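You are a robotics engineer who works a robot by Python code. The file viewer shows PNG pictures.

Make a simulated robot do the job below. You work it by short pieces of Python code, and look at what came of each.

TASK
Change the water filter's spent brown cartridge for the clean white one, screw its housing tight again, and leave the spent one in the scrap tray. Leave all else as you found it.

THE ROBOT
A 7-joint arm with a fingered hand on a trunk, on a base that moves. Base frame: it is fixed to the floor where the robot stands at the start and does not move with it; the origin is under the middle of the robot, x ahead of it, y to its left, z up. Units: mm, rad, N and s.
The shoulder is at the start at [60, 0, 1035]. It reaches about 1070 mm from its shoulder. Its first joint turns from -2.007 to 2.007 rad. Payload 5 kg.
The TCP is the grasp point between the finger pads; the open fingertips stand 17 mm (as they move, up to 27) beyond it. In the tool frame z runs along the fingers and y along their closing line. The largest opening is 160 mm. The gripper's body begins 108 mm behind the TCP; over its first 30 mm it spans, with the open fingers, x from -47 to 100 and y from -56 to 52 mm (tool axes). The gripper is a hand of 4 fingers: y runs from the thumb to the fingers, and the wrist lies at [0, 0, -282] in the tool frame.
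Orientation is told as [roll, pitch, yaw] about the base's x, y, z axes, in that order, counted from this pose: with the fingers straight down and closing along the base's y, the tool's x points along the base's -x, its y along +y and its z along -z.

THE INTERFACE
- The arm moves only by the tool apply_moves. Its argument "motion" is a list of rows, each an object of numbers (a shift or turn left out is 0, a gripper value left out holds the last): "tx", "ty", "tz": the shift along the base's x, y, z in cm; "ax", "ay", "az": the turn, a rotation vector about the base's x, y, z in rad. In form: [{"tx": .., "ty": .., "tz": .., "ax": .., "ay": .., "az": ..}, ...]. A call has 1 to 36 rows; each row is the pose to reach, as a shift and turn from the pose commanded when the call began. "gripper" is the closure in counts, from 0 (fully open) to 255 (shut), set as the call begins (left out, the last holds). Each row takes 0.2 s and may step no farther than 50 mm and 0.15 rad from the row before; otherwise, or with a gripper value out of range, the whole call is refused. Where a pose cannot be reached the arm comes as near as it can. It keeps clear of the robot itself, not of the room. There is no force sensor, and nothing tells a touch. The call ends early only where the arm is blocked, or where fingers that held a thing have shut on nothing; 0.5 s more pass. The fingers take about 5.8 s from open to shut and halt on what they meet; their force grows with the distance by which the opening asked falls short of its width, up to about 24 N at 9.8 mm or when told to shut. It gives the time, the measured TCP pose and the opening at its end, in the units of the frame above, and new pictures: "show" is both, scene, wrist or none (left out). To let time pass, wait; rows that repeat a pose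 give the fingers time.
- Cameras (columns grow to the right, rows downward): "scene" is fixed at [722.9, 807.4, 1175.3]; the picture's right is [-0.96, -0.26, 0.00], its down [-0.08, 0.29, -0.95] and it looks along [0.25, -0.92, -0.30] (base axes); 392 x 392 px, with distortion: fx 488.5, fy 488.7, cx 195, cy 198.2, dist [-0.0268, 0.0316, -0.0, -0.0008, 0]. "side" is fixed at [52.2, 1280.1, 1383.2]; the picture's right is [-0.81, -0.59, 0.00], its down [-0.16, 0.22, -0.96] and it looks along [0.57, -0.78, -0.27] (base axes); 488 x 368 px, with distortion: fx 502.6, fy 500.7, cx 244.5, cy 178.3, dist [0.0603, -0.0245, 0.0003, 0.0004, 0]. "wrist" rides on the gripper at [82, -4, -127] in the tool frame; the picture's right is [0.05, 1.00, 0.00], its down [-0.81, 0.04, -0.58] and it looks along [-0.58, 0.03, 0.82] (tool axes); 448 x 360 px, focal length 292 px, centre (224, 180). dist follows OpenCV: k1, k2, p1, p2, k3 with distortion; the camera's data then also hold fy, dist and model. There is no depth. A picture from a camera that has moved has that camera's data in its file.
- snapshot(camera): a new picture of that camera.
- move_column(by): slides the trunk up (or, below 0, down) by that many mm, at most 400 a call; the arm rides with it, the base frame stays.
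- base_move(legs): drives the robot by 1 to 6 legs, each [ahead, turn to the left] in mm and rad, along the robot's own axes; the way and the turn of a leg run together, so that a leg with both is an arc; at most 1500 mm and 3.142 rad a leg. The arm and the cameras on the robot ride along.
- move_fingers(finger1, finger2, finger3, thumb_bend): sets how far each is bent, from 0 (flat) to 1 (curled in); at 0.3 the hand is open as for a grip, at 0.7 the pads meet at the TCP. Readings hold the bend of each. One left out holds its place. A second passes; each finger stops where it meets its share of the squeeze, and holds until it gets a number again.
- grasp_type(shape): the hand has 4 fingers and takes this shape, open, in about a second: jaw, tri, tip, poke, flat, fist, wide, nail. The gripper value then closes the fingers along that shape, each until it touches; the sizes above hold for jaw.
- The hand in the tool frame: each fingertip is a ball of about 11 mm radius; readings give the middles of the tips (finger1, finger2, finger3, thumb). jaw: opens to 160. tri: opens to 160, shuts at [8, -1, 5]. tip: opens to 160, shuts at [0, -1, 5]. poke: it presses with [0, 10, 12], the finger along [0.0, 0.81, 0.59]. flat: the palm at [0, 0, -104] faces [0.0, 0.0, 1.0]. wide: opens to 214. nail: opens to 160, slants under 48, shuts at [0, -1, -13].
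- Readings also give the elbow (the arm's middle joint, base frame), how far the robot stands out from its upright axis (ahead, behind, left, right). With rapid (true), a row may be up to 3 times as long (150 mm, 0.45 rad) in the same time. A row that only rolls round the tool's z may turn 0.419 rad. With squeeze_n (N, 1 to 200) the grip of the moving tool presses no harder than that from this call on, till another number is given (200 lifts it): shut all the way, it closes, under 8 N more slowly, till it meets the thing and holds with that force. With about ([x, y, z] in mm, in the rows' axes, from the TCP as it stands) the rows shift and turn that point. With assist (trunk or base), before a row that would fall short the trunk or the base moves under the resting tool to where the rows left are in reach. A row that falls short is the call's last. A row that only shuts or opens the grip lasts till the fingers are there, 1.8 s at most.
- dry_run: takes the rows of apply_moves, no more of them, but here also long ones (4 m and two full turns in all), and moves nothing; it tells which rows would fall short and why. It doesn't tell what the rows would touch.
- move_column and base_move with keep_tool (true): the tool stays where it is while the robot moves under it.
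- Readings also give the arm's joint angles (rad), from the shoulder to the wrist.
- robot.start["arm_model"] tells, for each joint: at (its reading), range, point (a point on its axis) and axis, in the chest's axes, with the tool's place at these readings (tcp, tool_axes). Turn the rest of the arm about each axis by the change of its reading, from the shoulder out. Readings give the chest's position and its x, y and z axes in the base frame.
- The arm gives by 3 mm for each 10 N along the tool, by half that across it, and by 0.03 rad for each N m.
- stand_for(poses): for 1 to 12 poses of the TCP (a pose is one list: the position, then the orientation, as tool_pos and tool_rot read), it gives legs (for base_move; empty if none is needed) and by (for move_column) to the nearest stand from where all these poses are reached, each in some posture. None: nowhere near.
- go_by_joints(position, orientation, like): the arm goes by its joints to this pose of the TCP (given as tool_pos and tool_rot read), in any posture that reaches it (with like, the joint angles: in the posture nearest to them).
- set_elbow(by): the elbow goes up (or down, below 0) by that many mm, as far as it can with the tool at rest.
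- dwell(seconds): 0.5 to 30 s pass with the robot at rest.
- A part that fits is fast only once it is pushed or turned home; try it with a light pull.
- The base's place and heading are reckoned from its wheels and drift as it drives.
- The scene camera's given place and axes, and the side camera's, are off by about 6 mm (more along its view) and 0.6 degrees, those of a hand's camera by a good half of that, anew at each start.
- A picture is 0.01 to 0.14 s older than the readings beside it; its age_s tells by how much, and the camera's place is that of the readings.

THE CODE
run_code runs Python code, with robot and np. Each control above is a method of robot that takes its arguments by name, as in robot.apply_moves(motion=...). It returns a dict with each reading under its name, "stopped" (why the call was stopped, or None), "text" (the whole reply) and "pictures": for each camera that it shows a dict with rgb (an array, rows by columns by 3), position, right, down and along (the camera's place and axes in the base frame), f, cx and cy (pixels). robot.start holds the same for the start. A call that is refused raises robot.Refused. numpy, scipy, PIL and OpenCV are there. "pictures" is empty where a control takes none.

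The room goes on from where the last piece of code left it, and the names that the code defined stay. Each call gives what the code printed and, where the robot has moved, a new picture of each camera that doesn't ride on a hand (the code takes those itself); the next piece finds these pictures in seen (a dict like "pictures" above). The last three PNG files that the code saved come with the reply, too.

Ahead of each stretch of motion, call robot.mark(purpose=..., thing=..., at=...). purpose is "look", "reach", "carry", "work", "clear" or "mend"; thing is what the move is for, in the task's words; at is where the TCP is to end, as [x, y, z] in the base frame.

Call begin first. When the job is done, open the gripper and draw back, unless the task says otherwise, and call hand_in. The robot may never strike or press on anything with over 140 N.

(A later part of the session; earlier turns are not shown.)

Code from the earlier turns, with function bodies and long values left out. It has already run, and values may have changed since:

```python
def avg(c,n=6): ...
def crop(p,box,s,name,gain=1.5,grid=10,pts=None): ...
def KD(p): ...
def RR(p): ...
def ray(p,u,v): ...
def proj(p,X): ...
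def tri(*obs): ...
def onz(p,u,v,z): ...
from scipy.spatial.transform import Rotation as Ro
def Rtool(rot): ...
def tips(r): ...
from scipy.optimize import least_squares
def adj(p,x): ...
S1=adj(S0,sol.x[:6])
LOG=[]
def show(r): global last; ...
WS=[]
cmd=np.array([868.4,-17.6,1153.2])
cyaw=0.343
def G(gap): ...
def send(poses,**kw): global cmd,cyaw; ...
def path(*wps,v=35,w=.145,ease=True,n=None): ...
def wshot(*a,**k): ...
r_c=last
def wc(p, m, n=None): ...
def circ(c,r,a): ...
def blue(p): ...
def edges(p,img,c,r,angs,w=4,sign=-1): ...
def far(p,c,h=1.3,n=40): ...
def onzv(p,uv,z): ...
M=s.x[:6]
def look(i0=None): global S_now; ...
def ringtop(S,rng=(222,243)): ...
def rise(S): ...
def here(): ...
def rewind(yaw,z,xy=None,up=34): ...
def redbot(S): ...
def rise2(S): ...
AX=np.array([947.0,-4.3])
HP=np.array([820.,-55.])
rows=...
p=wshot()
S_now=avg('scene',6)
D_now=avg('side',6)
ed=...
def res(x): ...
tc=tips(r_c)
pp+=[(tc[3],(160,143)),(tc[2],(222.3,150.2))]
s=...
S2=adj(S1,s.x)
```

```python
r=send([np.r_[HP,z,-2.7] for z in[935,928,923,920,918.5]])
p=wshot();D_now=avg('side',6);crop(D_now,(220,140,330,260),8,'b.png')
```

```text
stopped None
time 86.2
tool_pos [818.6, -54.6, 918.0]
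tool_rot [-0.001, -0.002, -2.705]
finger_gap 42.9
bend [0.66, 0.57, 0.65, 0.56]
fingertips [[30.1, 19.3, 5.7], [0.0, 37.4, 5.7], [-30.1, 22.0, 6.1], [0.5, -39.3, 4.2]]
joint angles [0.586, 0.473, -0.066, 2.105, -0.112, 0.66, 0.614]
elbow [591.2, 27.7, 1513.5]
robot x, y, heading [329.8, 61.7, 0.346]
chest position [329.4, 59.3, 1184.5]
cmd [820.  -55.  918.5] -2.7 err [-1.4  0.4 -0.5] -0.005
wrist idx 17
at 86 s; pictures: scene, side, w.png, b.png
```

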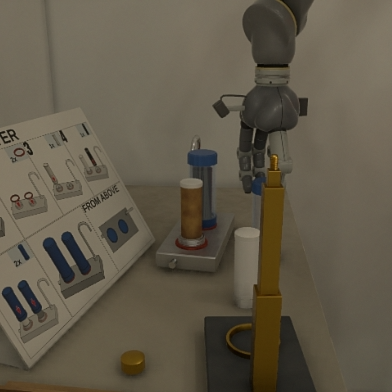

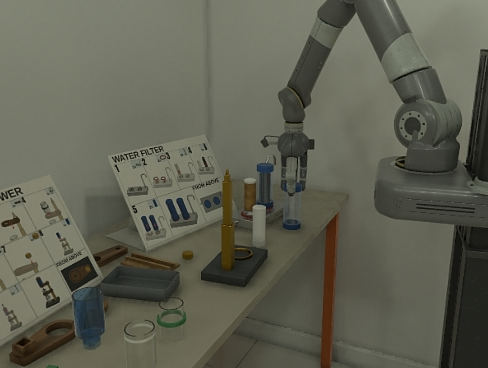

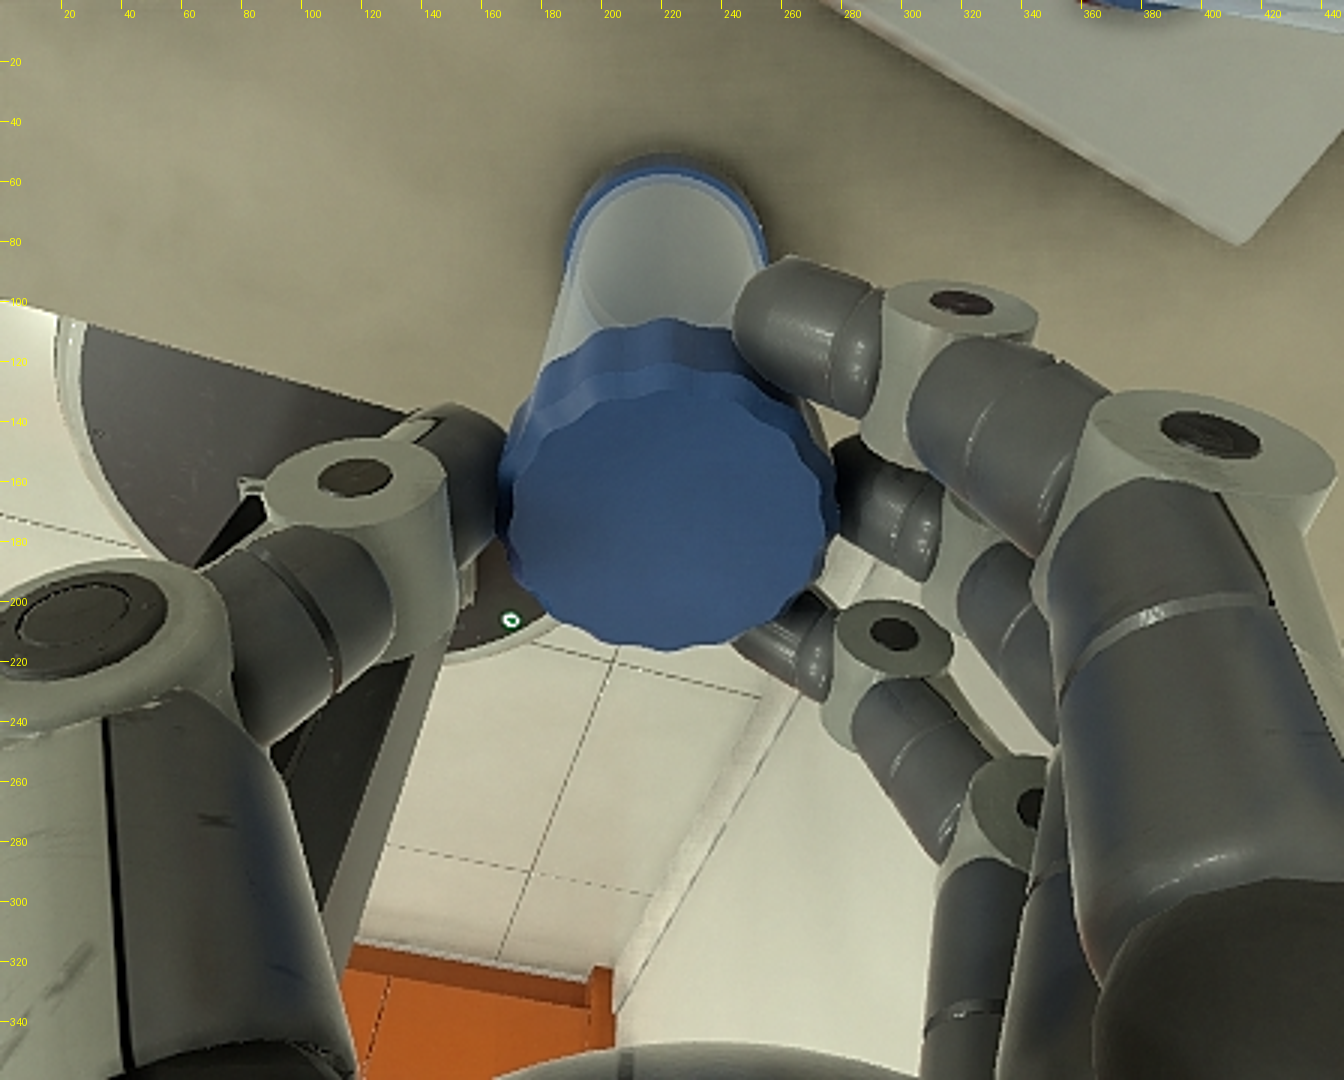

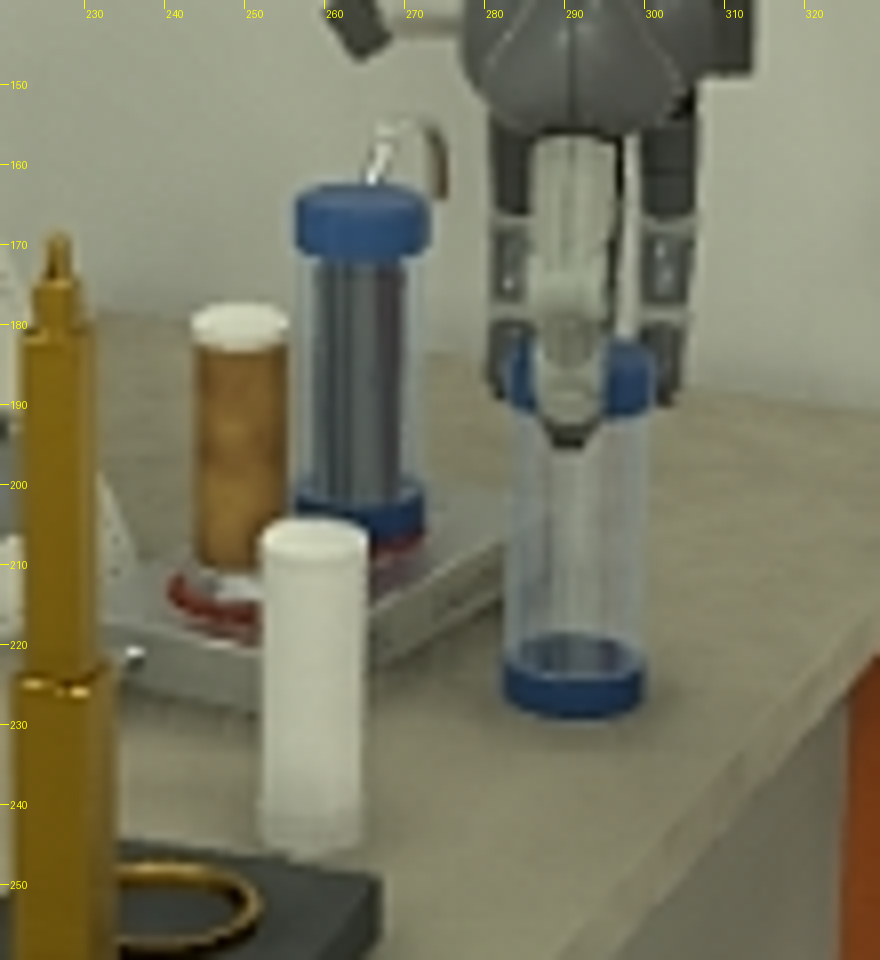

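```python
robot.mark(purpose='clear',thing='housing',at=[820,-55,965])
r=send([here()],gripper=G(82))
assert r['finger_gap']>70
p=wshot('b.png')
robot.mark(purpose='reach',thing='spent brown cartridge',at=[947,-4,921])
rows=[np.r_[HP,z,-2.7] for z in[928,946]]+[np.r_[HP+(AX-HP)*f,z,y] for f,z,y in[(.02,966,-2.62),(.12,982,-2.48),(.28,990,-2.34),(.46,992,-2.2),(.64,992,-2.06),(.8,990,-1.92),(.92,984,-1.78),(.98,975,-1.65),(1,968,-1.57)]]
r=send(rows,gripper=G(66))
p=look()
```

```text
stopped None
time 87.6
tool_pos [818.7, -54.6, 918.0]
tool_rot [-0.001, -0.002, -2.705]
finger_gap 83.3
bend [0.49, 0.49, 0.49, 0.49]
fingertips [[30.1, 52.0, 6.1], [-0.1, 51.5, 5.8], [-29.8, 52.4, 7.2], [0.6, -53.8, 4.1]]
joint angles [0.586, 0.473, -0.066, 2.105, -0.112, 0.658, 0.614]
elbow [591.2, 27.7, 1513.5]
robot x, y, heading [329.8, 61.7, 0.346]
chest position [329.2, 59.3, 1184.5]
cmd [820.  -55.  918.5] -2.7 err [-1.3  0.4 -0.5] -0.005
wrist idx 18
stopped None
time 90.5
tool_pos [947.6, -2.8, 965.5]
tool_rot [0.0, 0.0, -1.57]
finger_gap 65.4
bend [0.54, 0.53, 0.54, 0.54]
fingertips [[30.4, 43.3, 7.2], [0.2, 43.6, 6.0], [-29.3, 42.9, 5.8], [-0.8, -45.6, 3.3]]
joint angles [0.614, 0.602, 0.159, 1.71, -0.382, 0.981, -0.319]
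elbow [630.1, 21.2, 1481.7]
robot x, y, heading [329.7, 61.7, 0.346]
chest position [329.4, 59.3, 1184.5]
cmd [947.   -4.3 968. ] -1.57 err [ 0.6  1.5 -2.5] 0.0
wrist idx 19
at 90 s; pictures: scene, side, b.png, w.png, a.png
```

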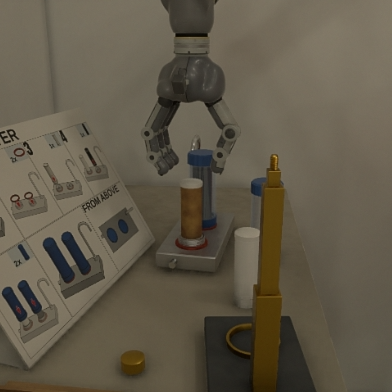

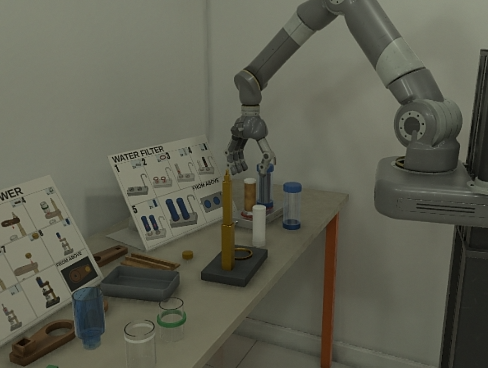

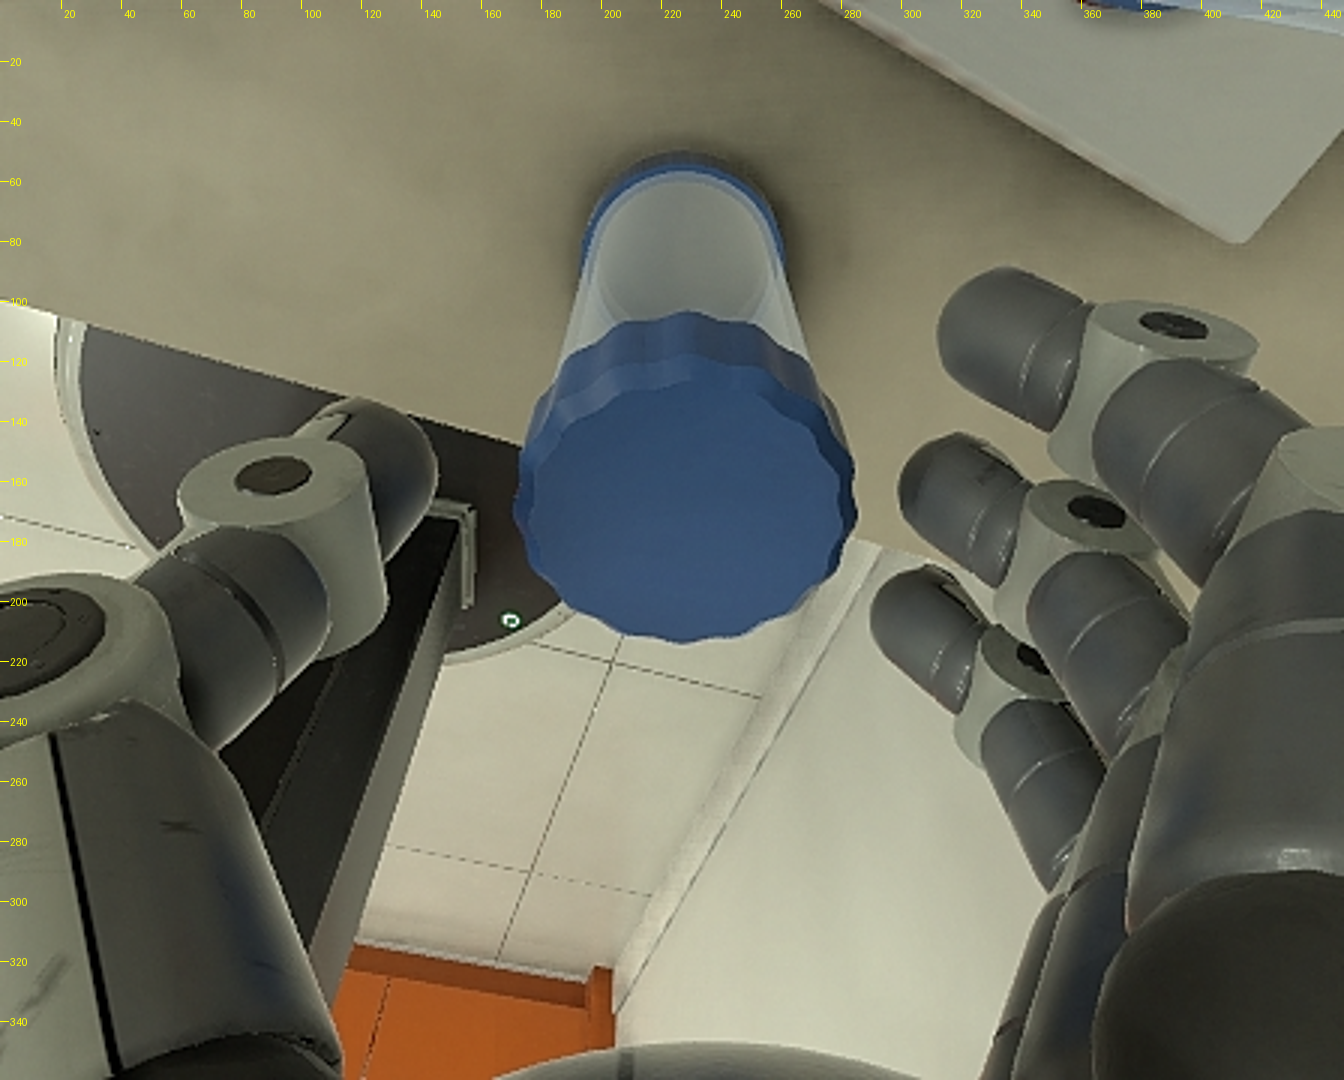

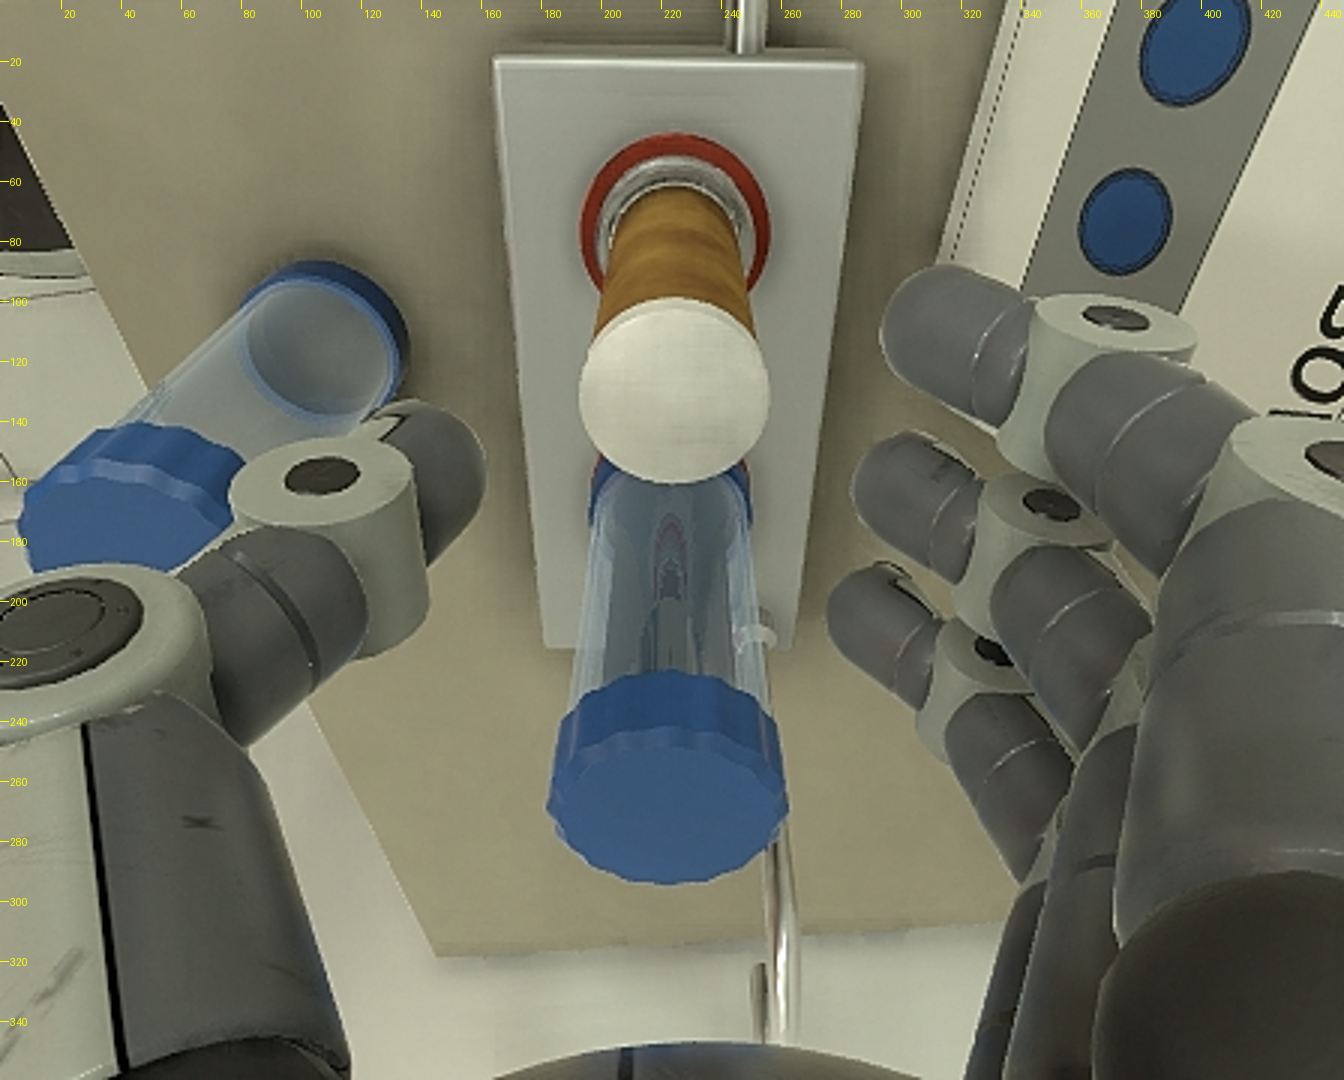

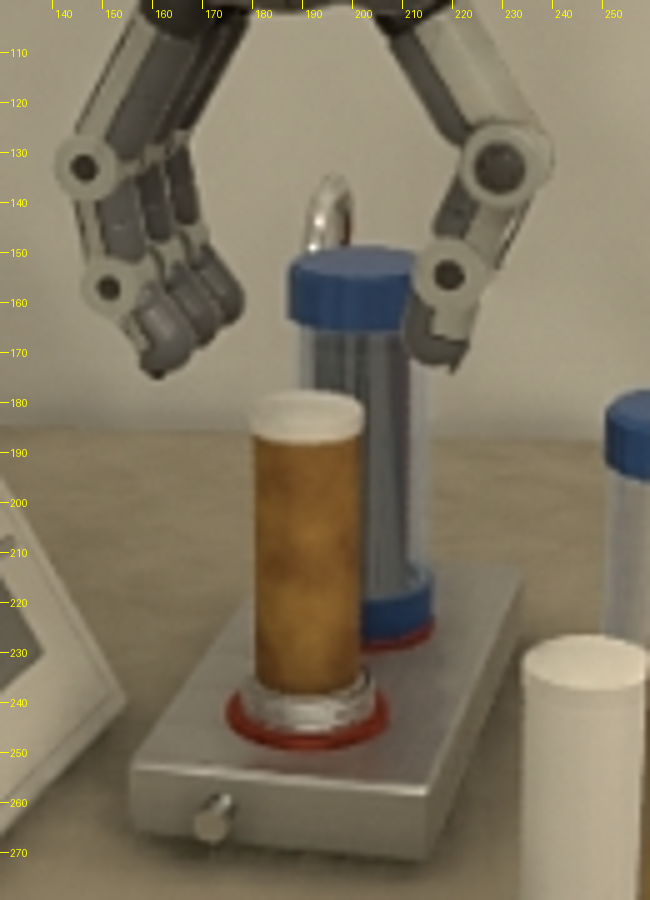

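```python
def fitc(p,e,z=None,r=None):
    C=wc(p,M)
    def f(x):
        X=onzv(C,e,z if z is not None else x[2]);return np.hypot(X[:,0]-x[0],X[:,1]-x[1])-(r if r is not None else x[2])
    z0=z if z is not None else p['tp'][2]-30;X=onzv(C,e,z0).mean(0)
    s=least_squares(f,[X[0],X[1],20 if z is not None else z0],loss='soft_l1',f_scale=.3);return s.x.round(2),np.std(s.fun).round(2)
def red(p):
    a=p['rgb'];return (a[...,0]-a[...,1])/(a.sum(2)+1)
def tl(p,X):return (Rtool(p['tr']).T@(np.array(X)-p['tp'])).round(2)
p=WS[19];c=[947,-4,932];e=edges(wc(p,M),p['rgb'][...,1],c,19.3,far(p,c,1.5));print('top',fitc(p,e,z=932),fitc(p,e,r=19.4))
c=[947,-4,814];e2=edges(wc(p,M),p['rgb'][...,1],c,29.5,far(p,c,2.)+np.pi,sign=1,w=3);print('ring',fitc(p,e2,z=814))
crop(p,(170,30,280,170),8,'b.png',pts=np.vstack([e,e2]))
for i,zz in[(3,961),(5,962.5),(6,964),(7,964),(8,965.6),(9,967),(13,969),(15,974.4),(17,926),(18,926)]:
    p=WS[i];c=[*p['tp'][:2],zz];e=edges(wc(p,M),blue(p),c,28.3,far(p,c,1.2));x,sd=fitc(p,e,z=zz,r=28.4)
    c=[947,-4.5,814];o=None
    if i<16:e2=edges(wc(p,M),p['rgb'][...,1],c,29.5,far(p,c,1.2)+np.pi,sign=1,w=3);o=fitc(p,e2,z=814,r=29.6)[0][:2]
    print(i,p['cmd'][3],x[:2],sd,tl(p,[*x[:2],zz]),'ring',o)
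```

```text
top (array([947.27,  -2.33,  19.24]), np.float64(0.12)) (array([947.3 ,  -2.96, 930.69]), np.float64(0.12))
ring (array([947.46,  -3.5 ,  29.69]), np.float64(0.21))
3 -5.1 [947.3   -6.37] 0.75 [ 0.07  0.31 -4.5 ] ring [948.46  -5.06]
5 -1.8 [947.09  -5.05] 0.63 [-1.34  1.13 -3.29] ring [946.64  -5.83]
6 1.3 [946.91  -6.74] 0.51 [ 0.54 -0.02 -4.6 ] ring [947.9   -5.14]
7 -5.1 [947.05  -5.39] 0.48 [-0.94  1.21 -4.99] ring [947.86  -3.98]
8 -1.8 [947.54  -3.59] 0.56 [ 0.47 -0.66 -4.5 ] ring [947.06  -5.31]
9 1.3 [945.4   -6.24] 0.65 [ 2.63  0.41 -4.91] ring [946.67  -4.52]
13 -5.1 [947.1   -4.17] 0.48 [ 0.99 -1.47 -5.9 ] ring [947.72  -3.66]
15 -3.9 [946.22  -2.38] 0.47 [-0.07  0.21 -7.8 ] ring [946.38  -1.82]
17 -2.7 [818.88 -53.09] 0.7 [ 0.88 -1.26 -8.  ] ring None
18 -2.7 [822.51 -54.83] 0.4 [ 3.34  1.81 -8.01] ring None
at 90 s; pictures: b.png
```

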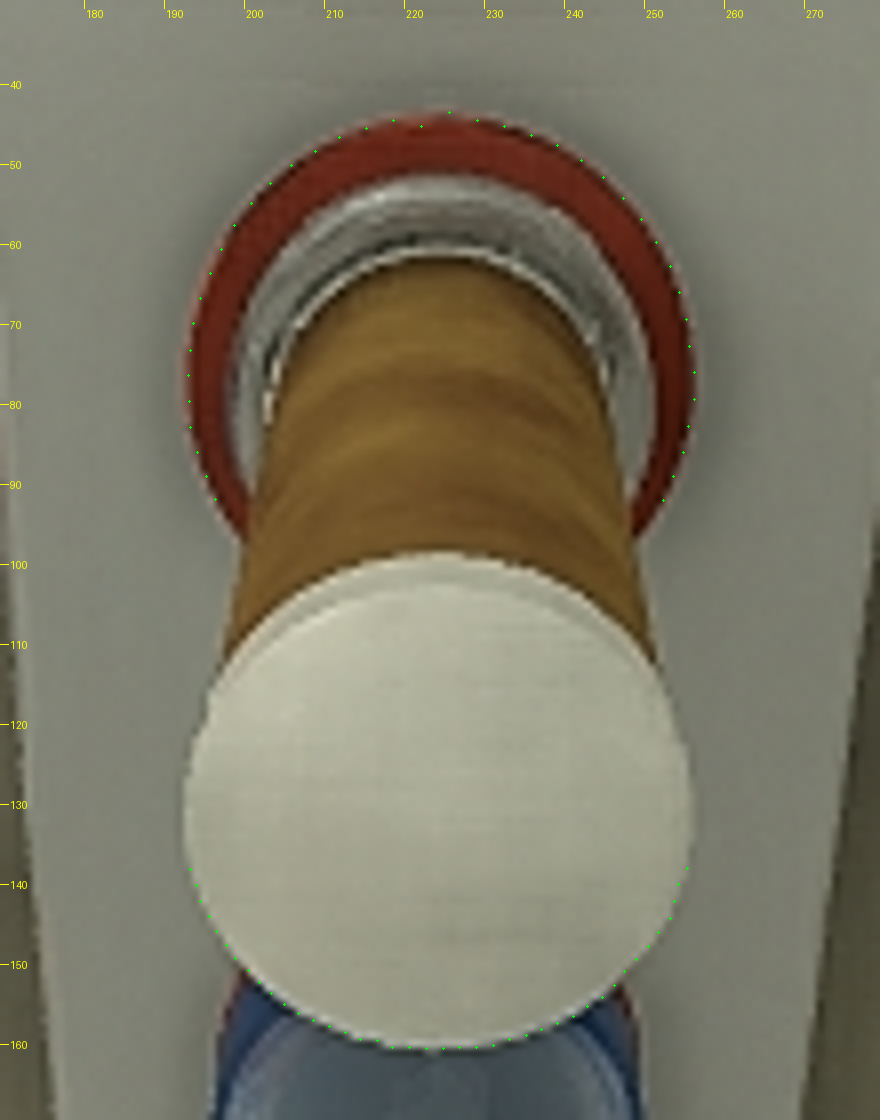

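```python
AX=np.array([947.5,-4.7])
r=send([np.r_[AX,z,-1.57] for z in[958,942,929,923]],gripper=G(54))
r=send([here()],gripper=255)
p=look()
```

```text
stopped None
time 91.6
tool_pos [948.5, -3.8, 923.1]
tool_rot [0.0, 0.0, -1.571]
finger_gap 53.8
bend [0.57, 0.57, 0.57, 0.56]
fingertips [[29.9, 36.9, 5.5], [0.2, 37.1, 6.4], [-29.3, 37.2, 6.0], [0.5, -39.5, 4.1]]
joint angles [0.604, 0.674, 0.147, 1.719, -0.367, 0.885, -0.279]
elbow [647.3, 19.0, 1461.4]
robot x, y, heading [329.8, 61.7, 0.346]
chest position [329.4, 59.3, 1184.5]
cmd [947.5  -4.7 923. ] -1.57 err [1.  0.9 0.1] -0.001
stopped None
time 94.5
tool_pos [948.1, -3.8, 922.8]
tool_rot [0.002, -0.002, -1.571]
finger_gap 20.3
bend [0.74, 0.6, 0.75, 0.63]
fingertips [[30.5, -0.4, 0.4], [0.1, 31.2, 7.1], [-30.1, -0.8, 0.9], [0.2, -23.2, 1.8]]
joint angles [0.604, 0.672, 0.147, 1.723, -0.367, 0.878, -0.278]
elbow [648.9, 16.5, 1461.2]
robot x, y, heading [329.7, 61.7, 0.346]
chest position [329.3, 59.3, 1184.5]
cmd [947.5  -4.7 923. ] -1.57 err [ 0.6  0.9 -0.2] -0.001
wrist idx 20
at 95 s; pictures: scene, side, w.png, a.png
```

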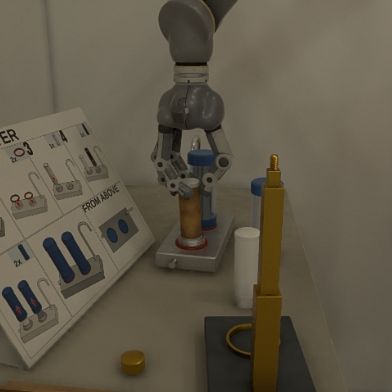

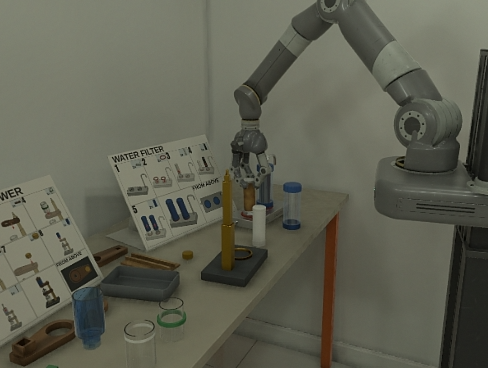

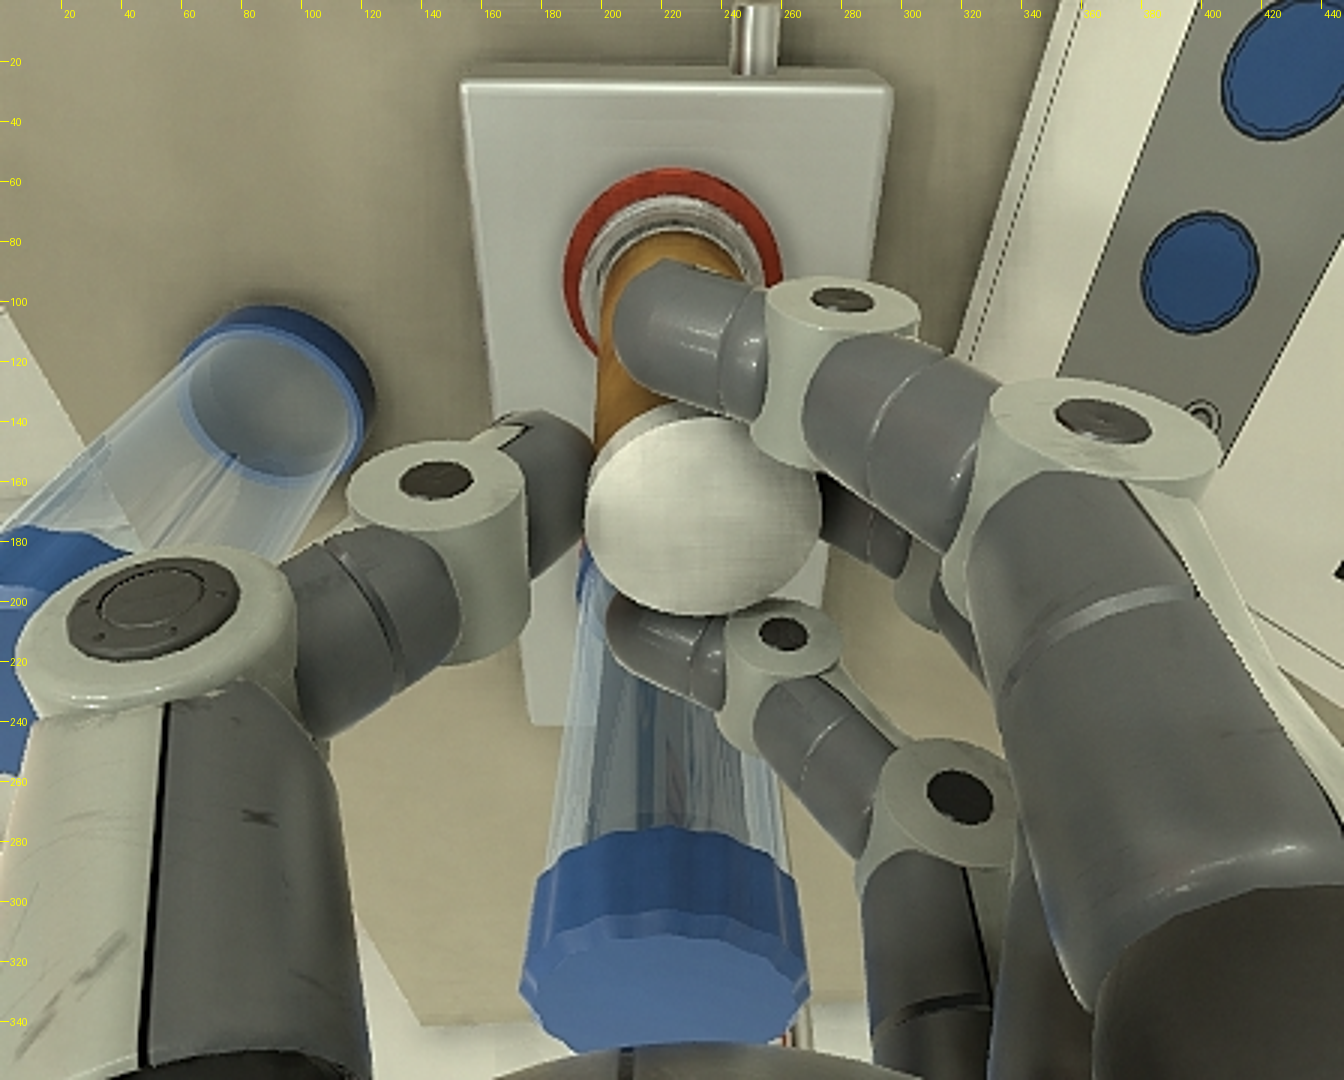

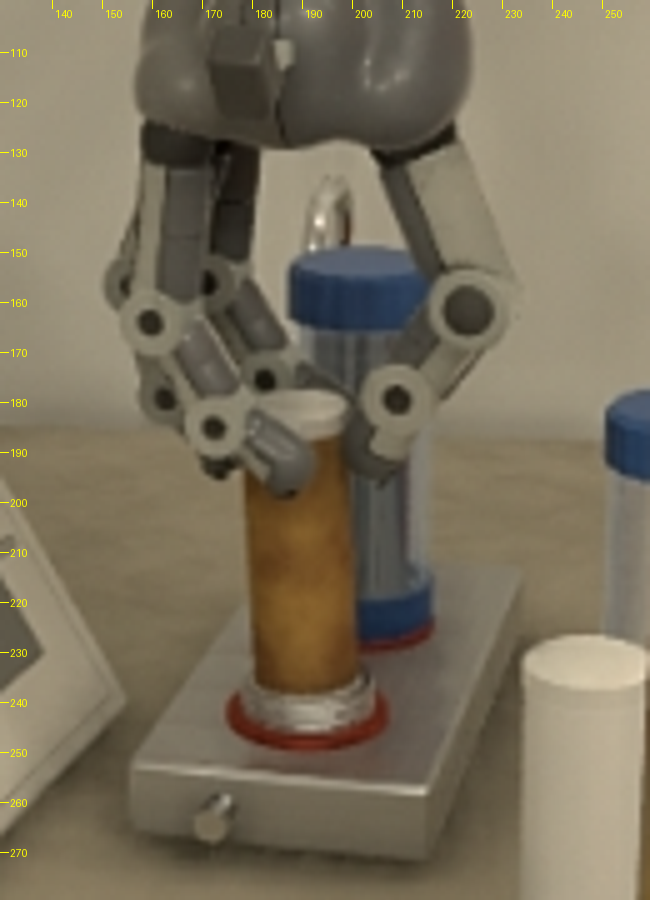

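```python
robot.mark(purpose='work',thing='pull out the spent brown cartridge',at=[949,-4,965])
r=send([np.r_[AX+[dx,0],z,-1.57] for dx,z in[(0,926),(.2,931),(.5,937),(.8,945),(1,955),(1,963)]])
p=look()
for i,uvs in[(2,[(183,326),(258.5,311),(270.5,333.5),(199,346)]),(12,[(215,343),(293,324.5),(307,347)])]:
    for z in[810,816]:print(i,z,[onz(wc(WS[i],M),*uv,z) for uv in uvs])
```

```text
stopped None
time 96.2
tool_pos [948.6, -5.0, 962.4]
tool_rot [0.0, -0.002, -1.571]
finger_gap 15.0
bend [0.75, 0.59, 0.76, 0.64]
fingertips [[29.4, -2.3, 2.5], [-0.2, 32.9, 7.8], [-30.1, -3.8, 0.5], [-0.5, -22.8, 3.4]]
joint angles [0.63, 0.611, 0.18, 1.707, -0.4, 0.976, -0.304]
elbow [631.1, 15.7, 1477.1]
robot x, y, heading [329.8, 61.7, 0.346]
chest position [329.3, 59.2, 1184.2]
cmd [948.5  -4.7 963. ] -1.57 err [ 0.1 -0.3 -0.6] -0.001
wrist idx 21
2 810 [array([1000. ,  515.7,  810. ]), array([850.1, 451.4, 810. ]), array([814. , 535.6, 810. ]), array([966.3, 598.9, 810. ])]
2 816 [array([999. , 504.5, 816. ]), array([851.9, 441.3, 816. ]), array([816.5, 524. , 816. ]), array([966. , 586.1, 816. ])]
12 810 [array([1001.2,  518.7,  810. ]), array([849.8, 456.2, 810. ]), array([815.5, 545.2, 810. ])]
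12 816 [array([999.9, 506.1, 816. ]), array([851.6, 444.8, 816. ]), array([818.1, 532. , 816. ])]
at 96 s; pictures: scene, side, w.png, a.png
```

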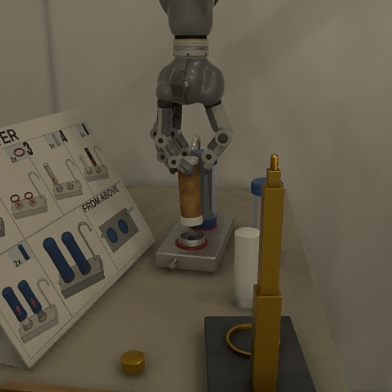

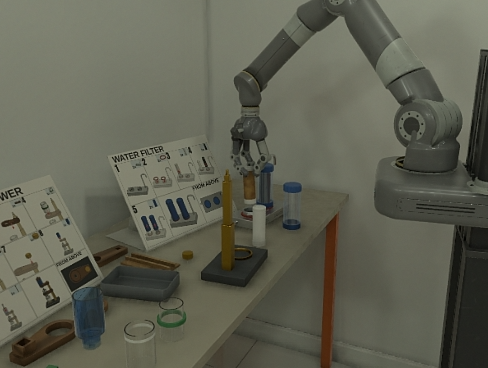

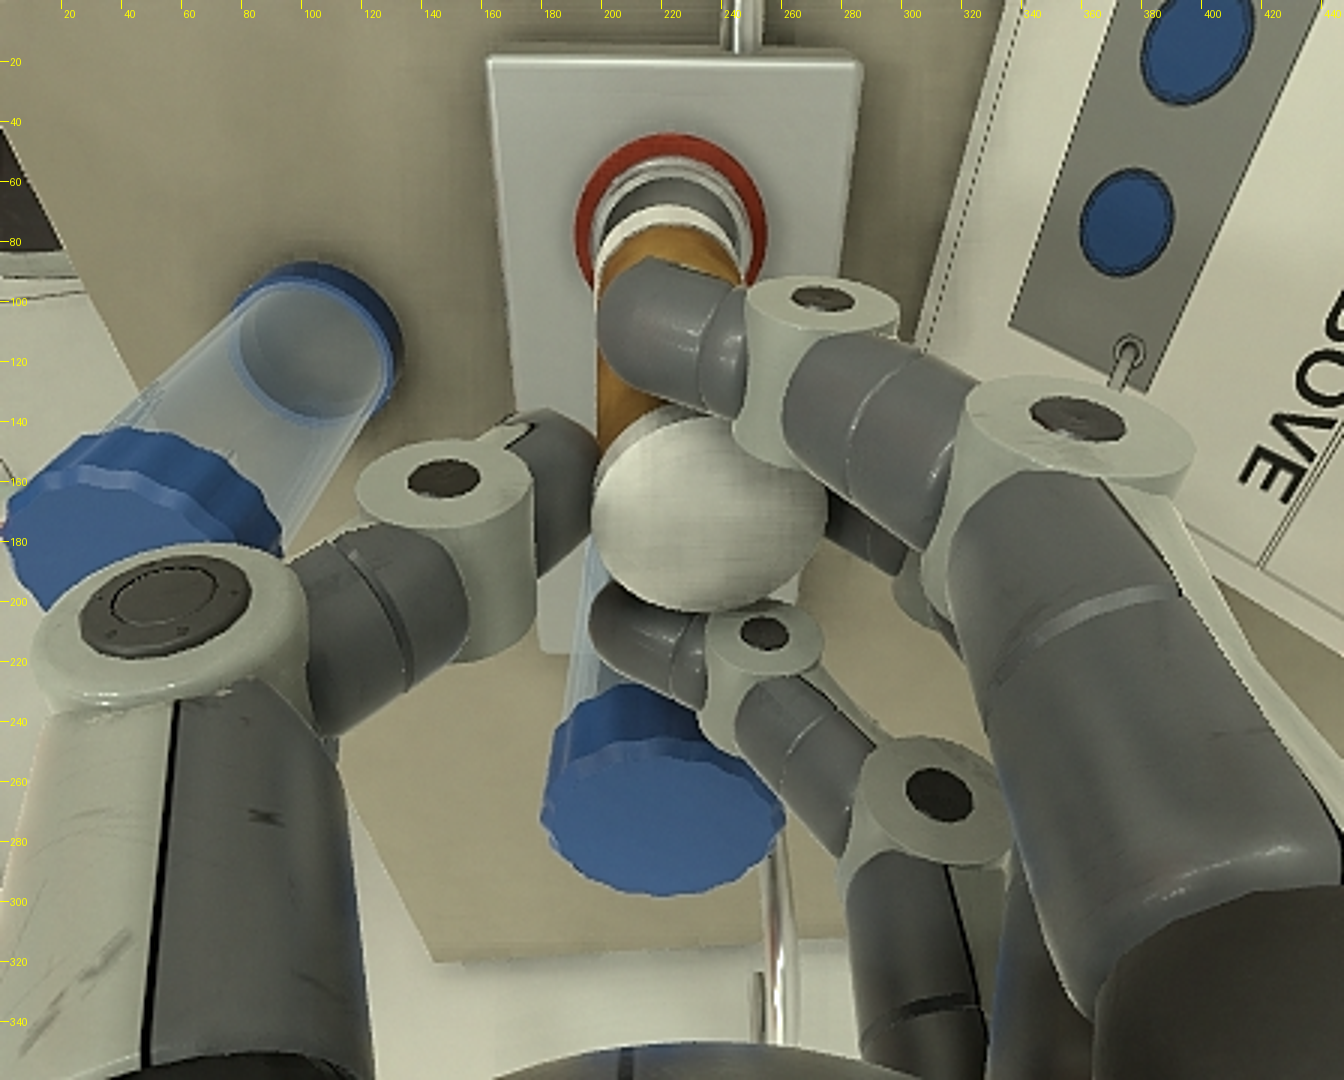

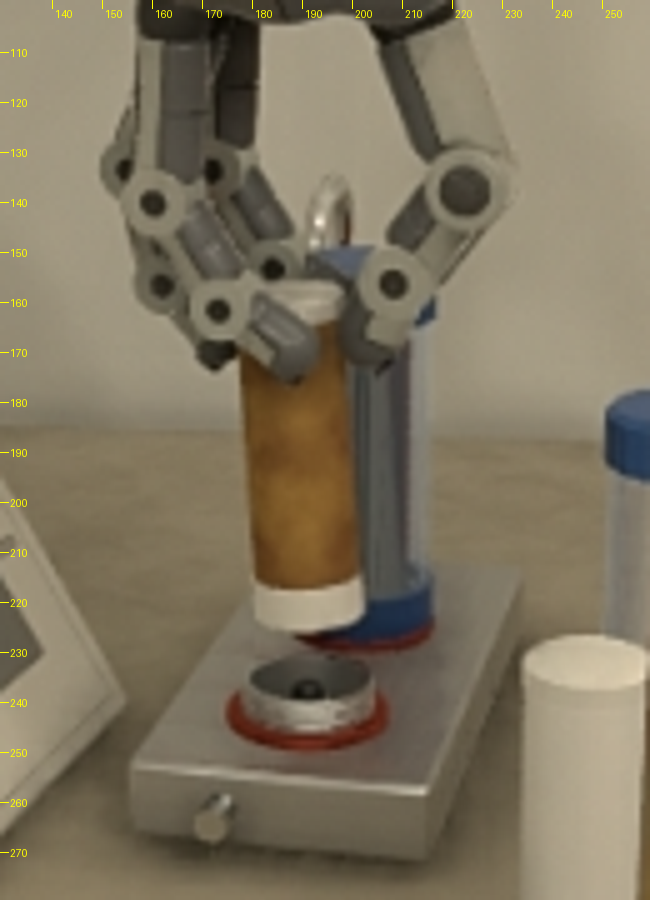

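```python
ctilt=np.zeros(2)
def RC(yaw,t):return Ro.from_rotvec([t[0],t[1],0])*Ro.from_rotvec([0,0,yaw])
def send(poses,tilt=None,**kw):
    global cmd,cyaw,ctilt
    t1=ctilt if tilt is None else np.array(tilt,float);rows=[];n=len(poses)
    for i,q in enumerate(poses):
        t=ctilt+(t1-ctilt)*(i+1)/n
        if not ctilt.any() and not t.any(): rv=[0,0,q[3]-cyaw]
        else: rv=(RC(q[3],t)*RC(cyaw,ctilt).inv()).as_rotvec()
        rows.append(dict(tx=float((q[0]-cmd[0])/10),ty=float((q[1]-cmd[1])/10),tz=float((q[2]-cmd[2])/10),ax=float(rv[0]),ay=float(rv[1]),az=float(rv[2])))
    if kw.pop('dry',False):
        t=robot.dry_run(motion=rows)['text'];print(t);return t
    r=robot.apply_moves(motion=rows,**kw)
    if r['stopped']: print('STOPPED',r['text'])
    cmd=np.array(poses[-1][:3],float);cyaw=float(poses[-1][3]);ctilt=t1;r['cmd']=np.r_[cmd,cyaw]
    show(r);print('cmd',cmd,round(cyaw,3),'err',np.array(r['tool_pos'])-cmd,round((r['tool_rot'][2]-cyaw+np.pi)%(2*np.pi)-np.pi,4));return r
def show(r):
    global last
    last=r;LOG.append(r)
    print({k:r.get(k) for k in['stopped','time','tool_pos','tool_rot','finger_gap','fingertips','joint angles']})
def smooth(rows):
    R=np.array([here()]+list(rows));R2=R.copy();R2[1:-1]=(R[:-2]+2*R[1:-1]+R[2:])/4;return list(R2[1:])
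robot.mark(purpose='carry',thing='spent brown cartridge to the scrap tray',at=[908,525,895])
rows=smooth(path([947,60,975,-1.53],[938,380,975,-1.27],[908,525,950,-1.16],v=40))
assert 'every row' in send(rows,tilt=[.022,-.05],dry=True)
r=send(rows,tilt=[.022,-.05])
p=wshot();D_now=avg('side',6);S_empty=avg('scene',4);crop(D_now,(70,150,250,320),6,'b.png')
```

```text
every row is in reach
fingertips at the last pose, as now bent (base frame): [[893.0, 552.0, 946.0], [937.0, 538.0, 942.0], [916.0, 496.0, 947.0], [887.0, 516.0, 944.0]]
{'stopped': None, 'time': 99.9, 'tool_pos': [907.7, 528.5, 950.6], 'tool_rot': [0.056, 0.004, -1.156], 'finger_gap': 14.9, 'fingertips': [[29.4, -2.3, 2.5], [-0.2, 32.9, 7.8], [-30.2, -4.7, 0.8], [-0.5, -22.8, 3.4]], 'joint angles': [-0.204, 0.873, 0.276, 1.281, -0.581, 1.136, 0.15]}
cmd [908. 525. 950.] -1.16 err [-0.3  3.5  0.6] 0.004
wrist idx 22
at 100 s; pictures: scene, side, w.png, b.png
```

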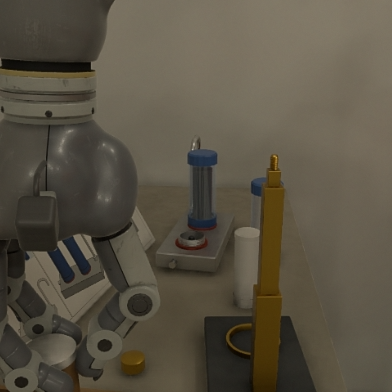

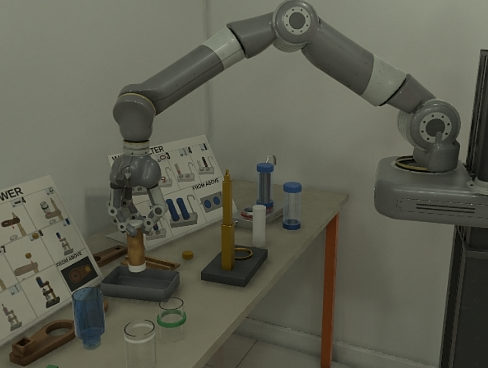

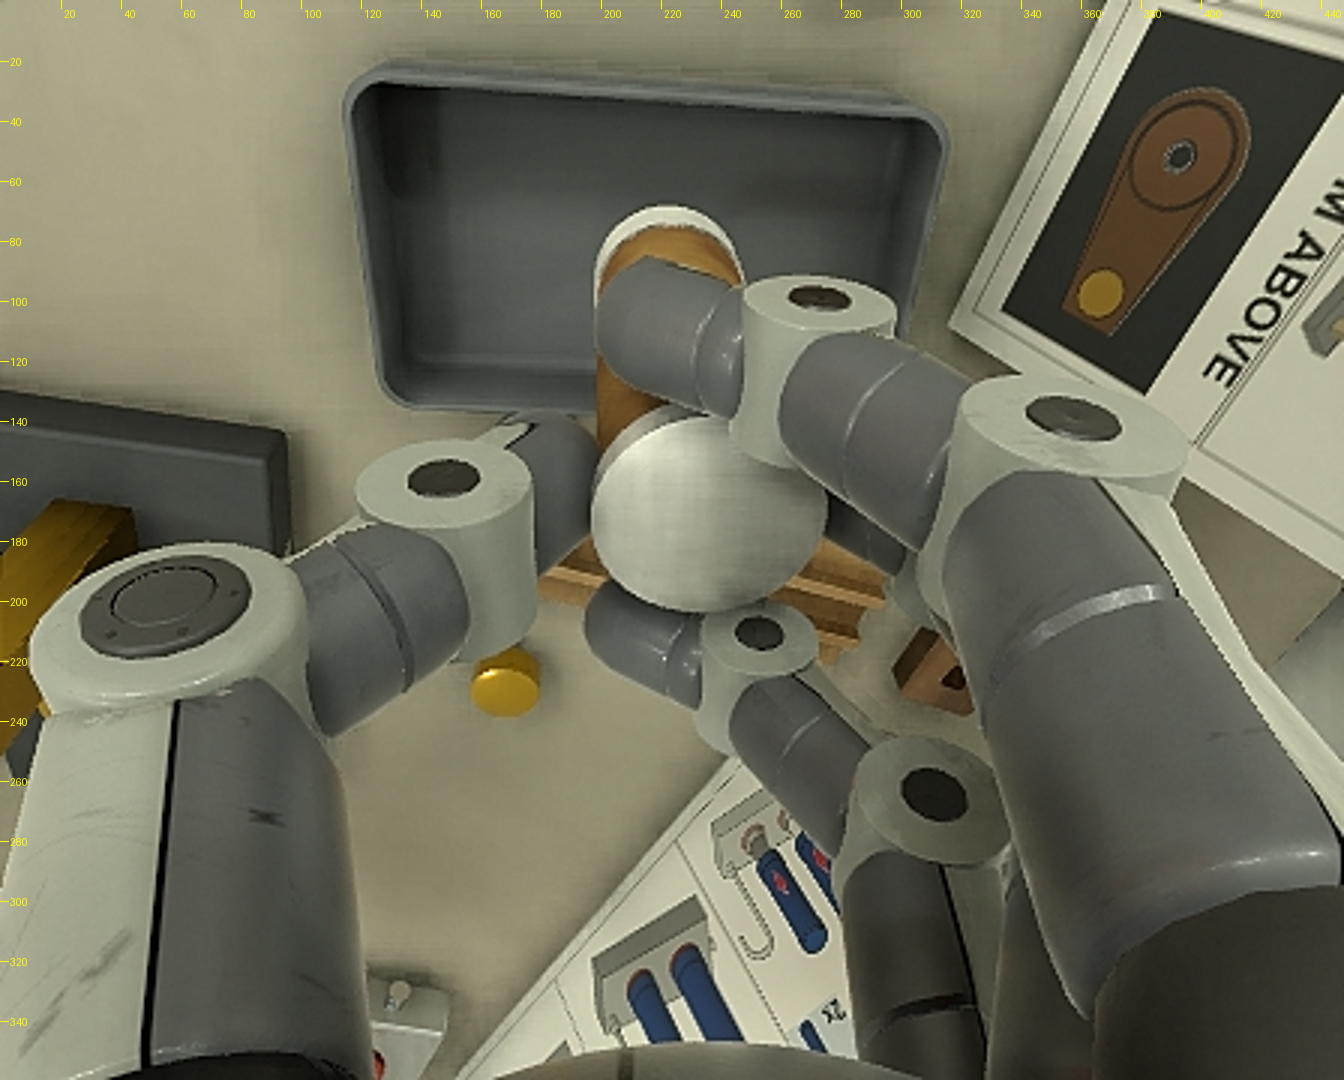

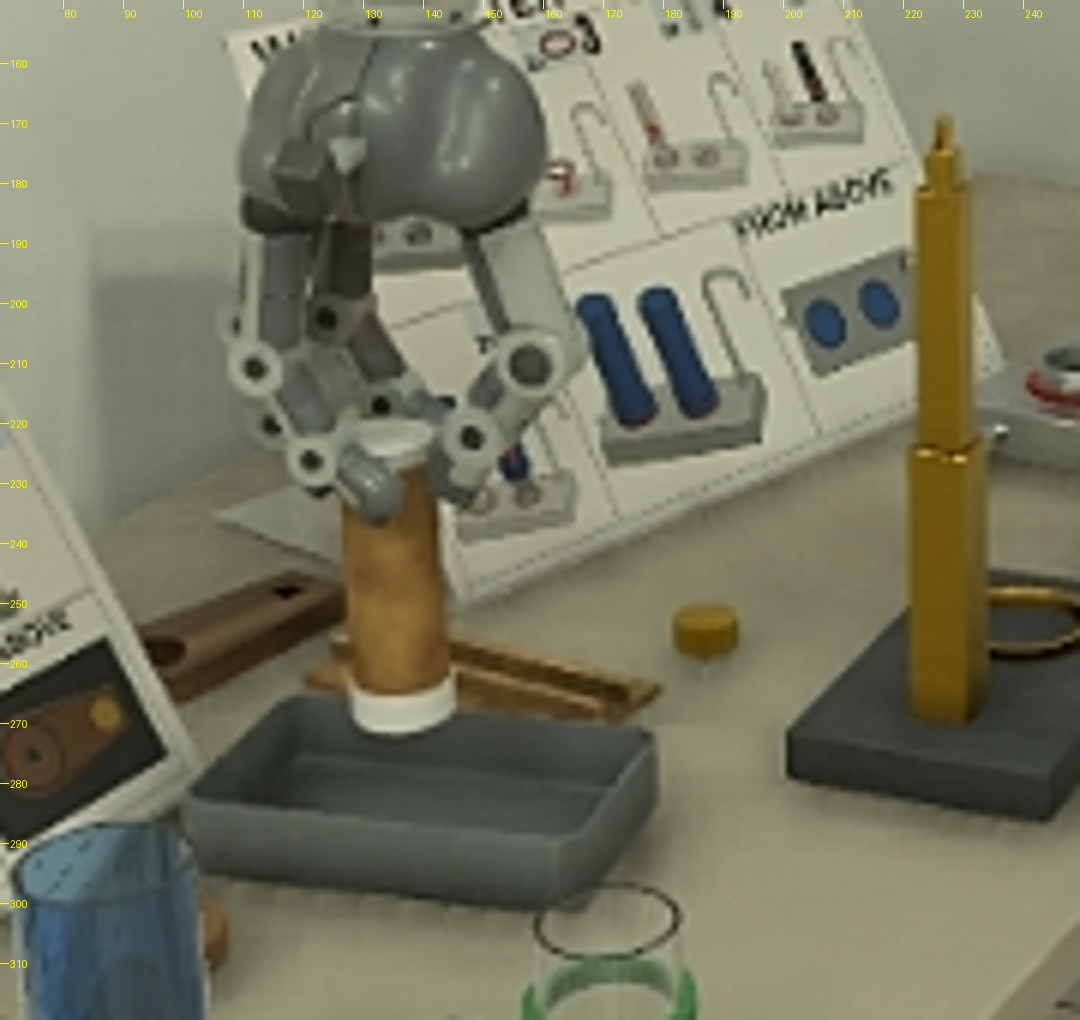

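```python
r=send([np.r_[x,y,z,-1.16] for x,y,z in[(906,523,941),(904,520,926),(903,519,911),(903,519,901),(903,519,896),(903,519,893)]])
p=wshot();D_now=avg('side',6);crop(D_now,(70,150,250,320),6,'b.png')
```

```text
{'stopped': None, 'time': 101.4, 'tool_pos': [902.9, 519.5, 893.5], 'tool_rot': [0.056, 0.002, -1.158], 'finger_gap': 13.4, 'fingertips': [[29.7, -3.1, 2.4], [0.2, 30.7, 7.0], [-30.2, -4.7, 0.8], [0.6, -23.7, 3.8]], 'joint angles': [-0.204, 0.934, 0.262, 1.325, -0.565, 1.012, 0.206]}
cmd [903. 519. 893.] -1.16 err [-0.1  0.5  0.5] 0.002
wrist idx 23
at 101 s; pictures: scene, side, w.png, b.png
```

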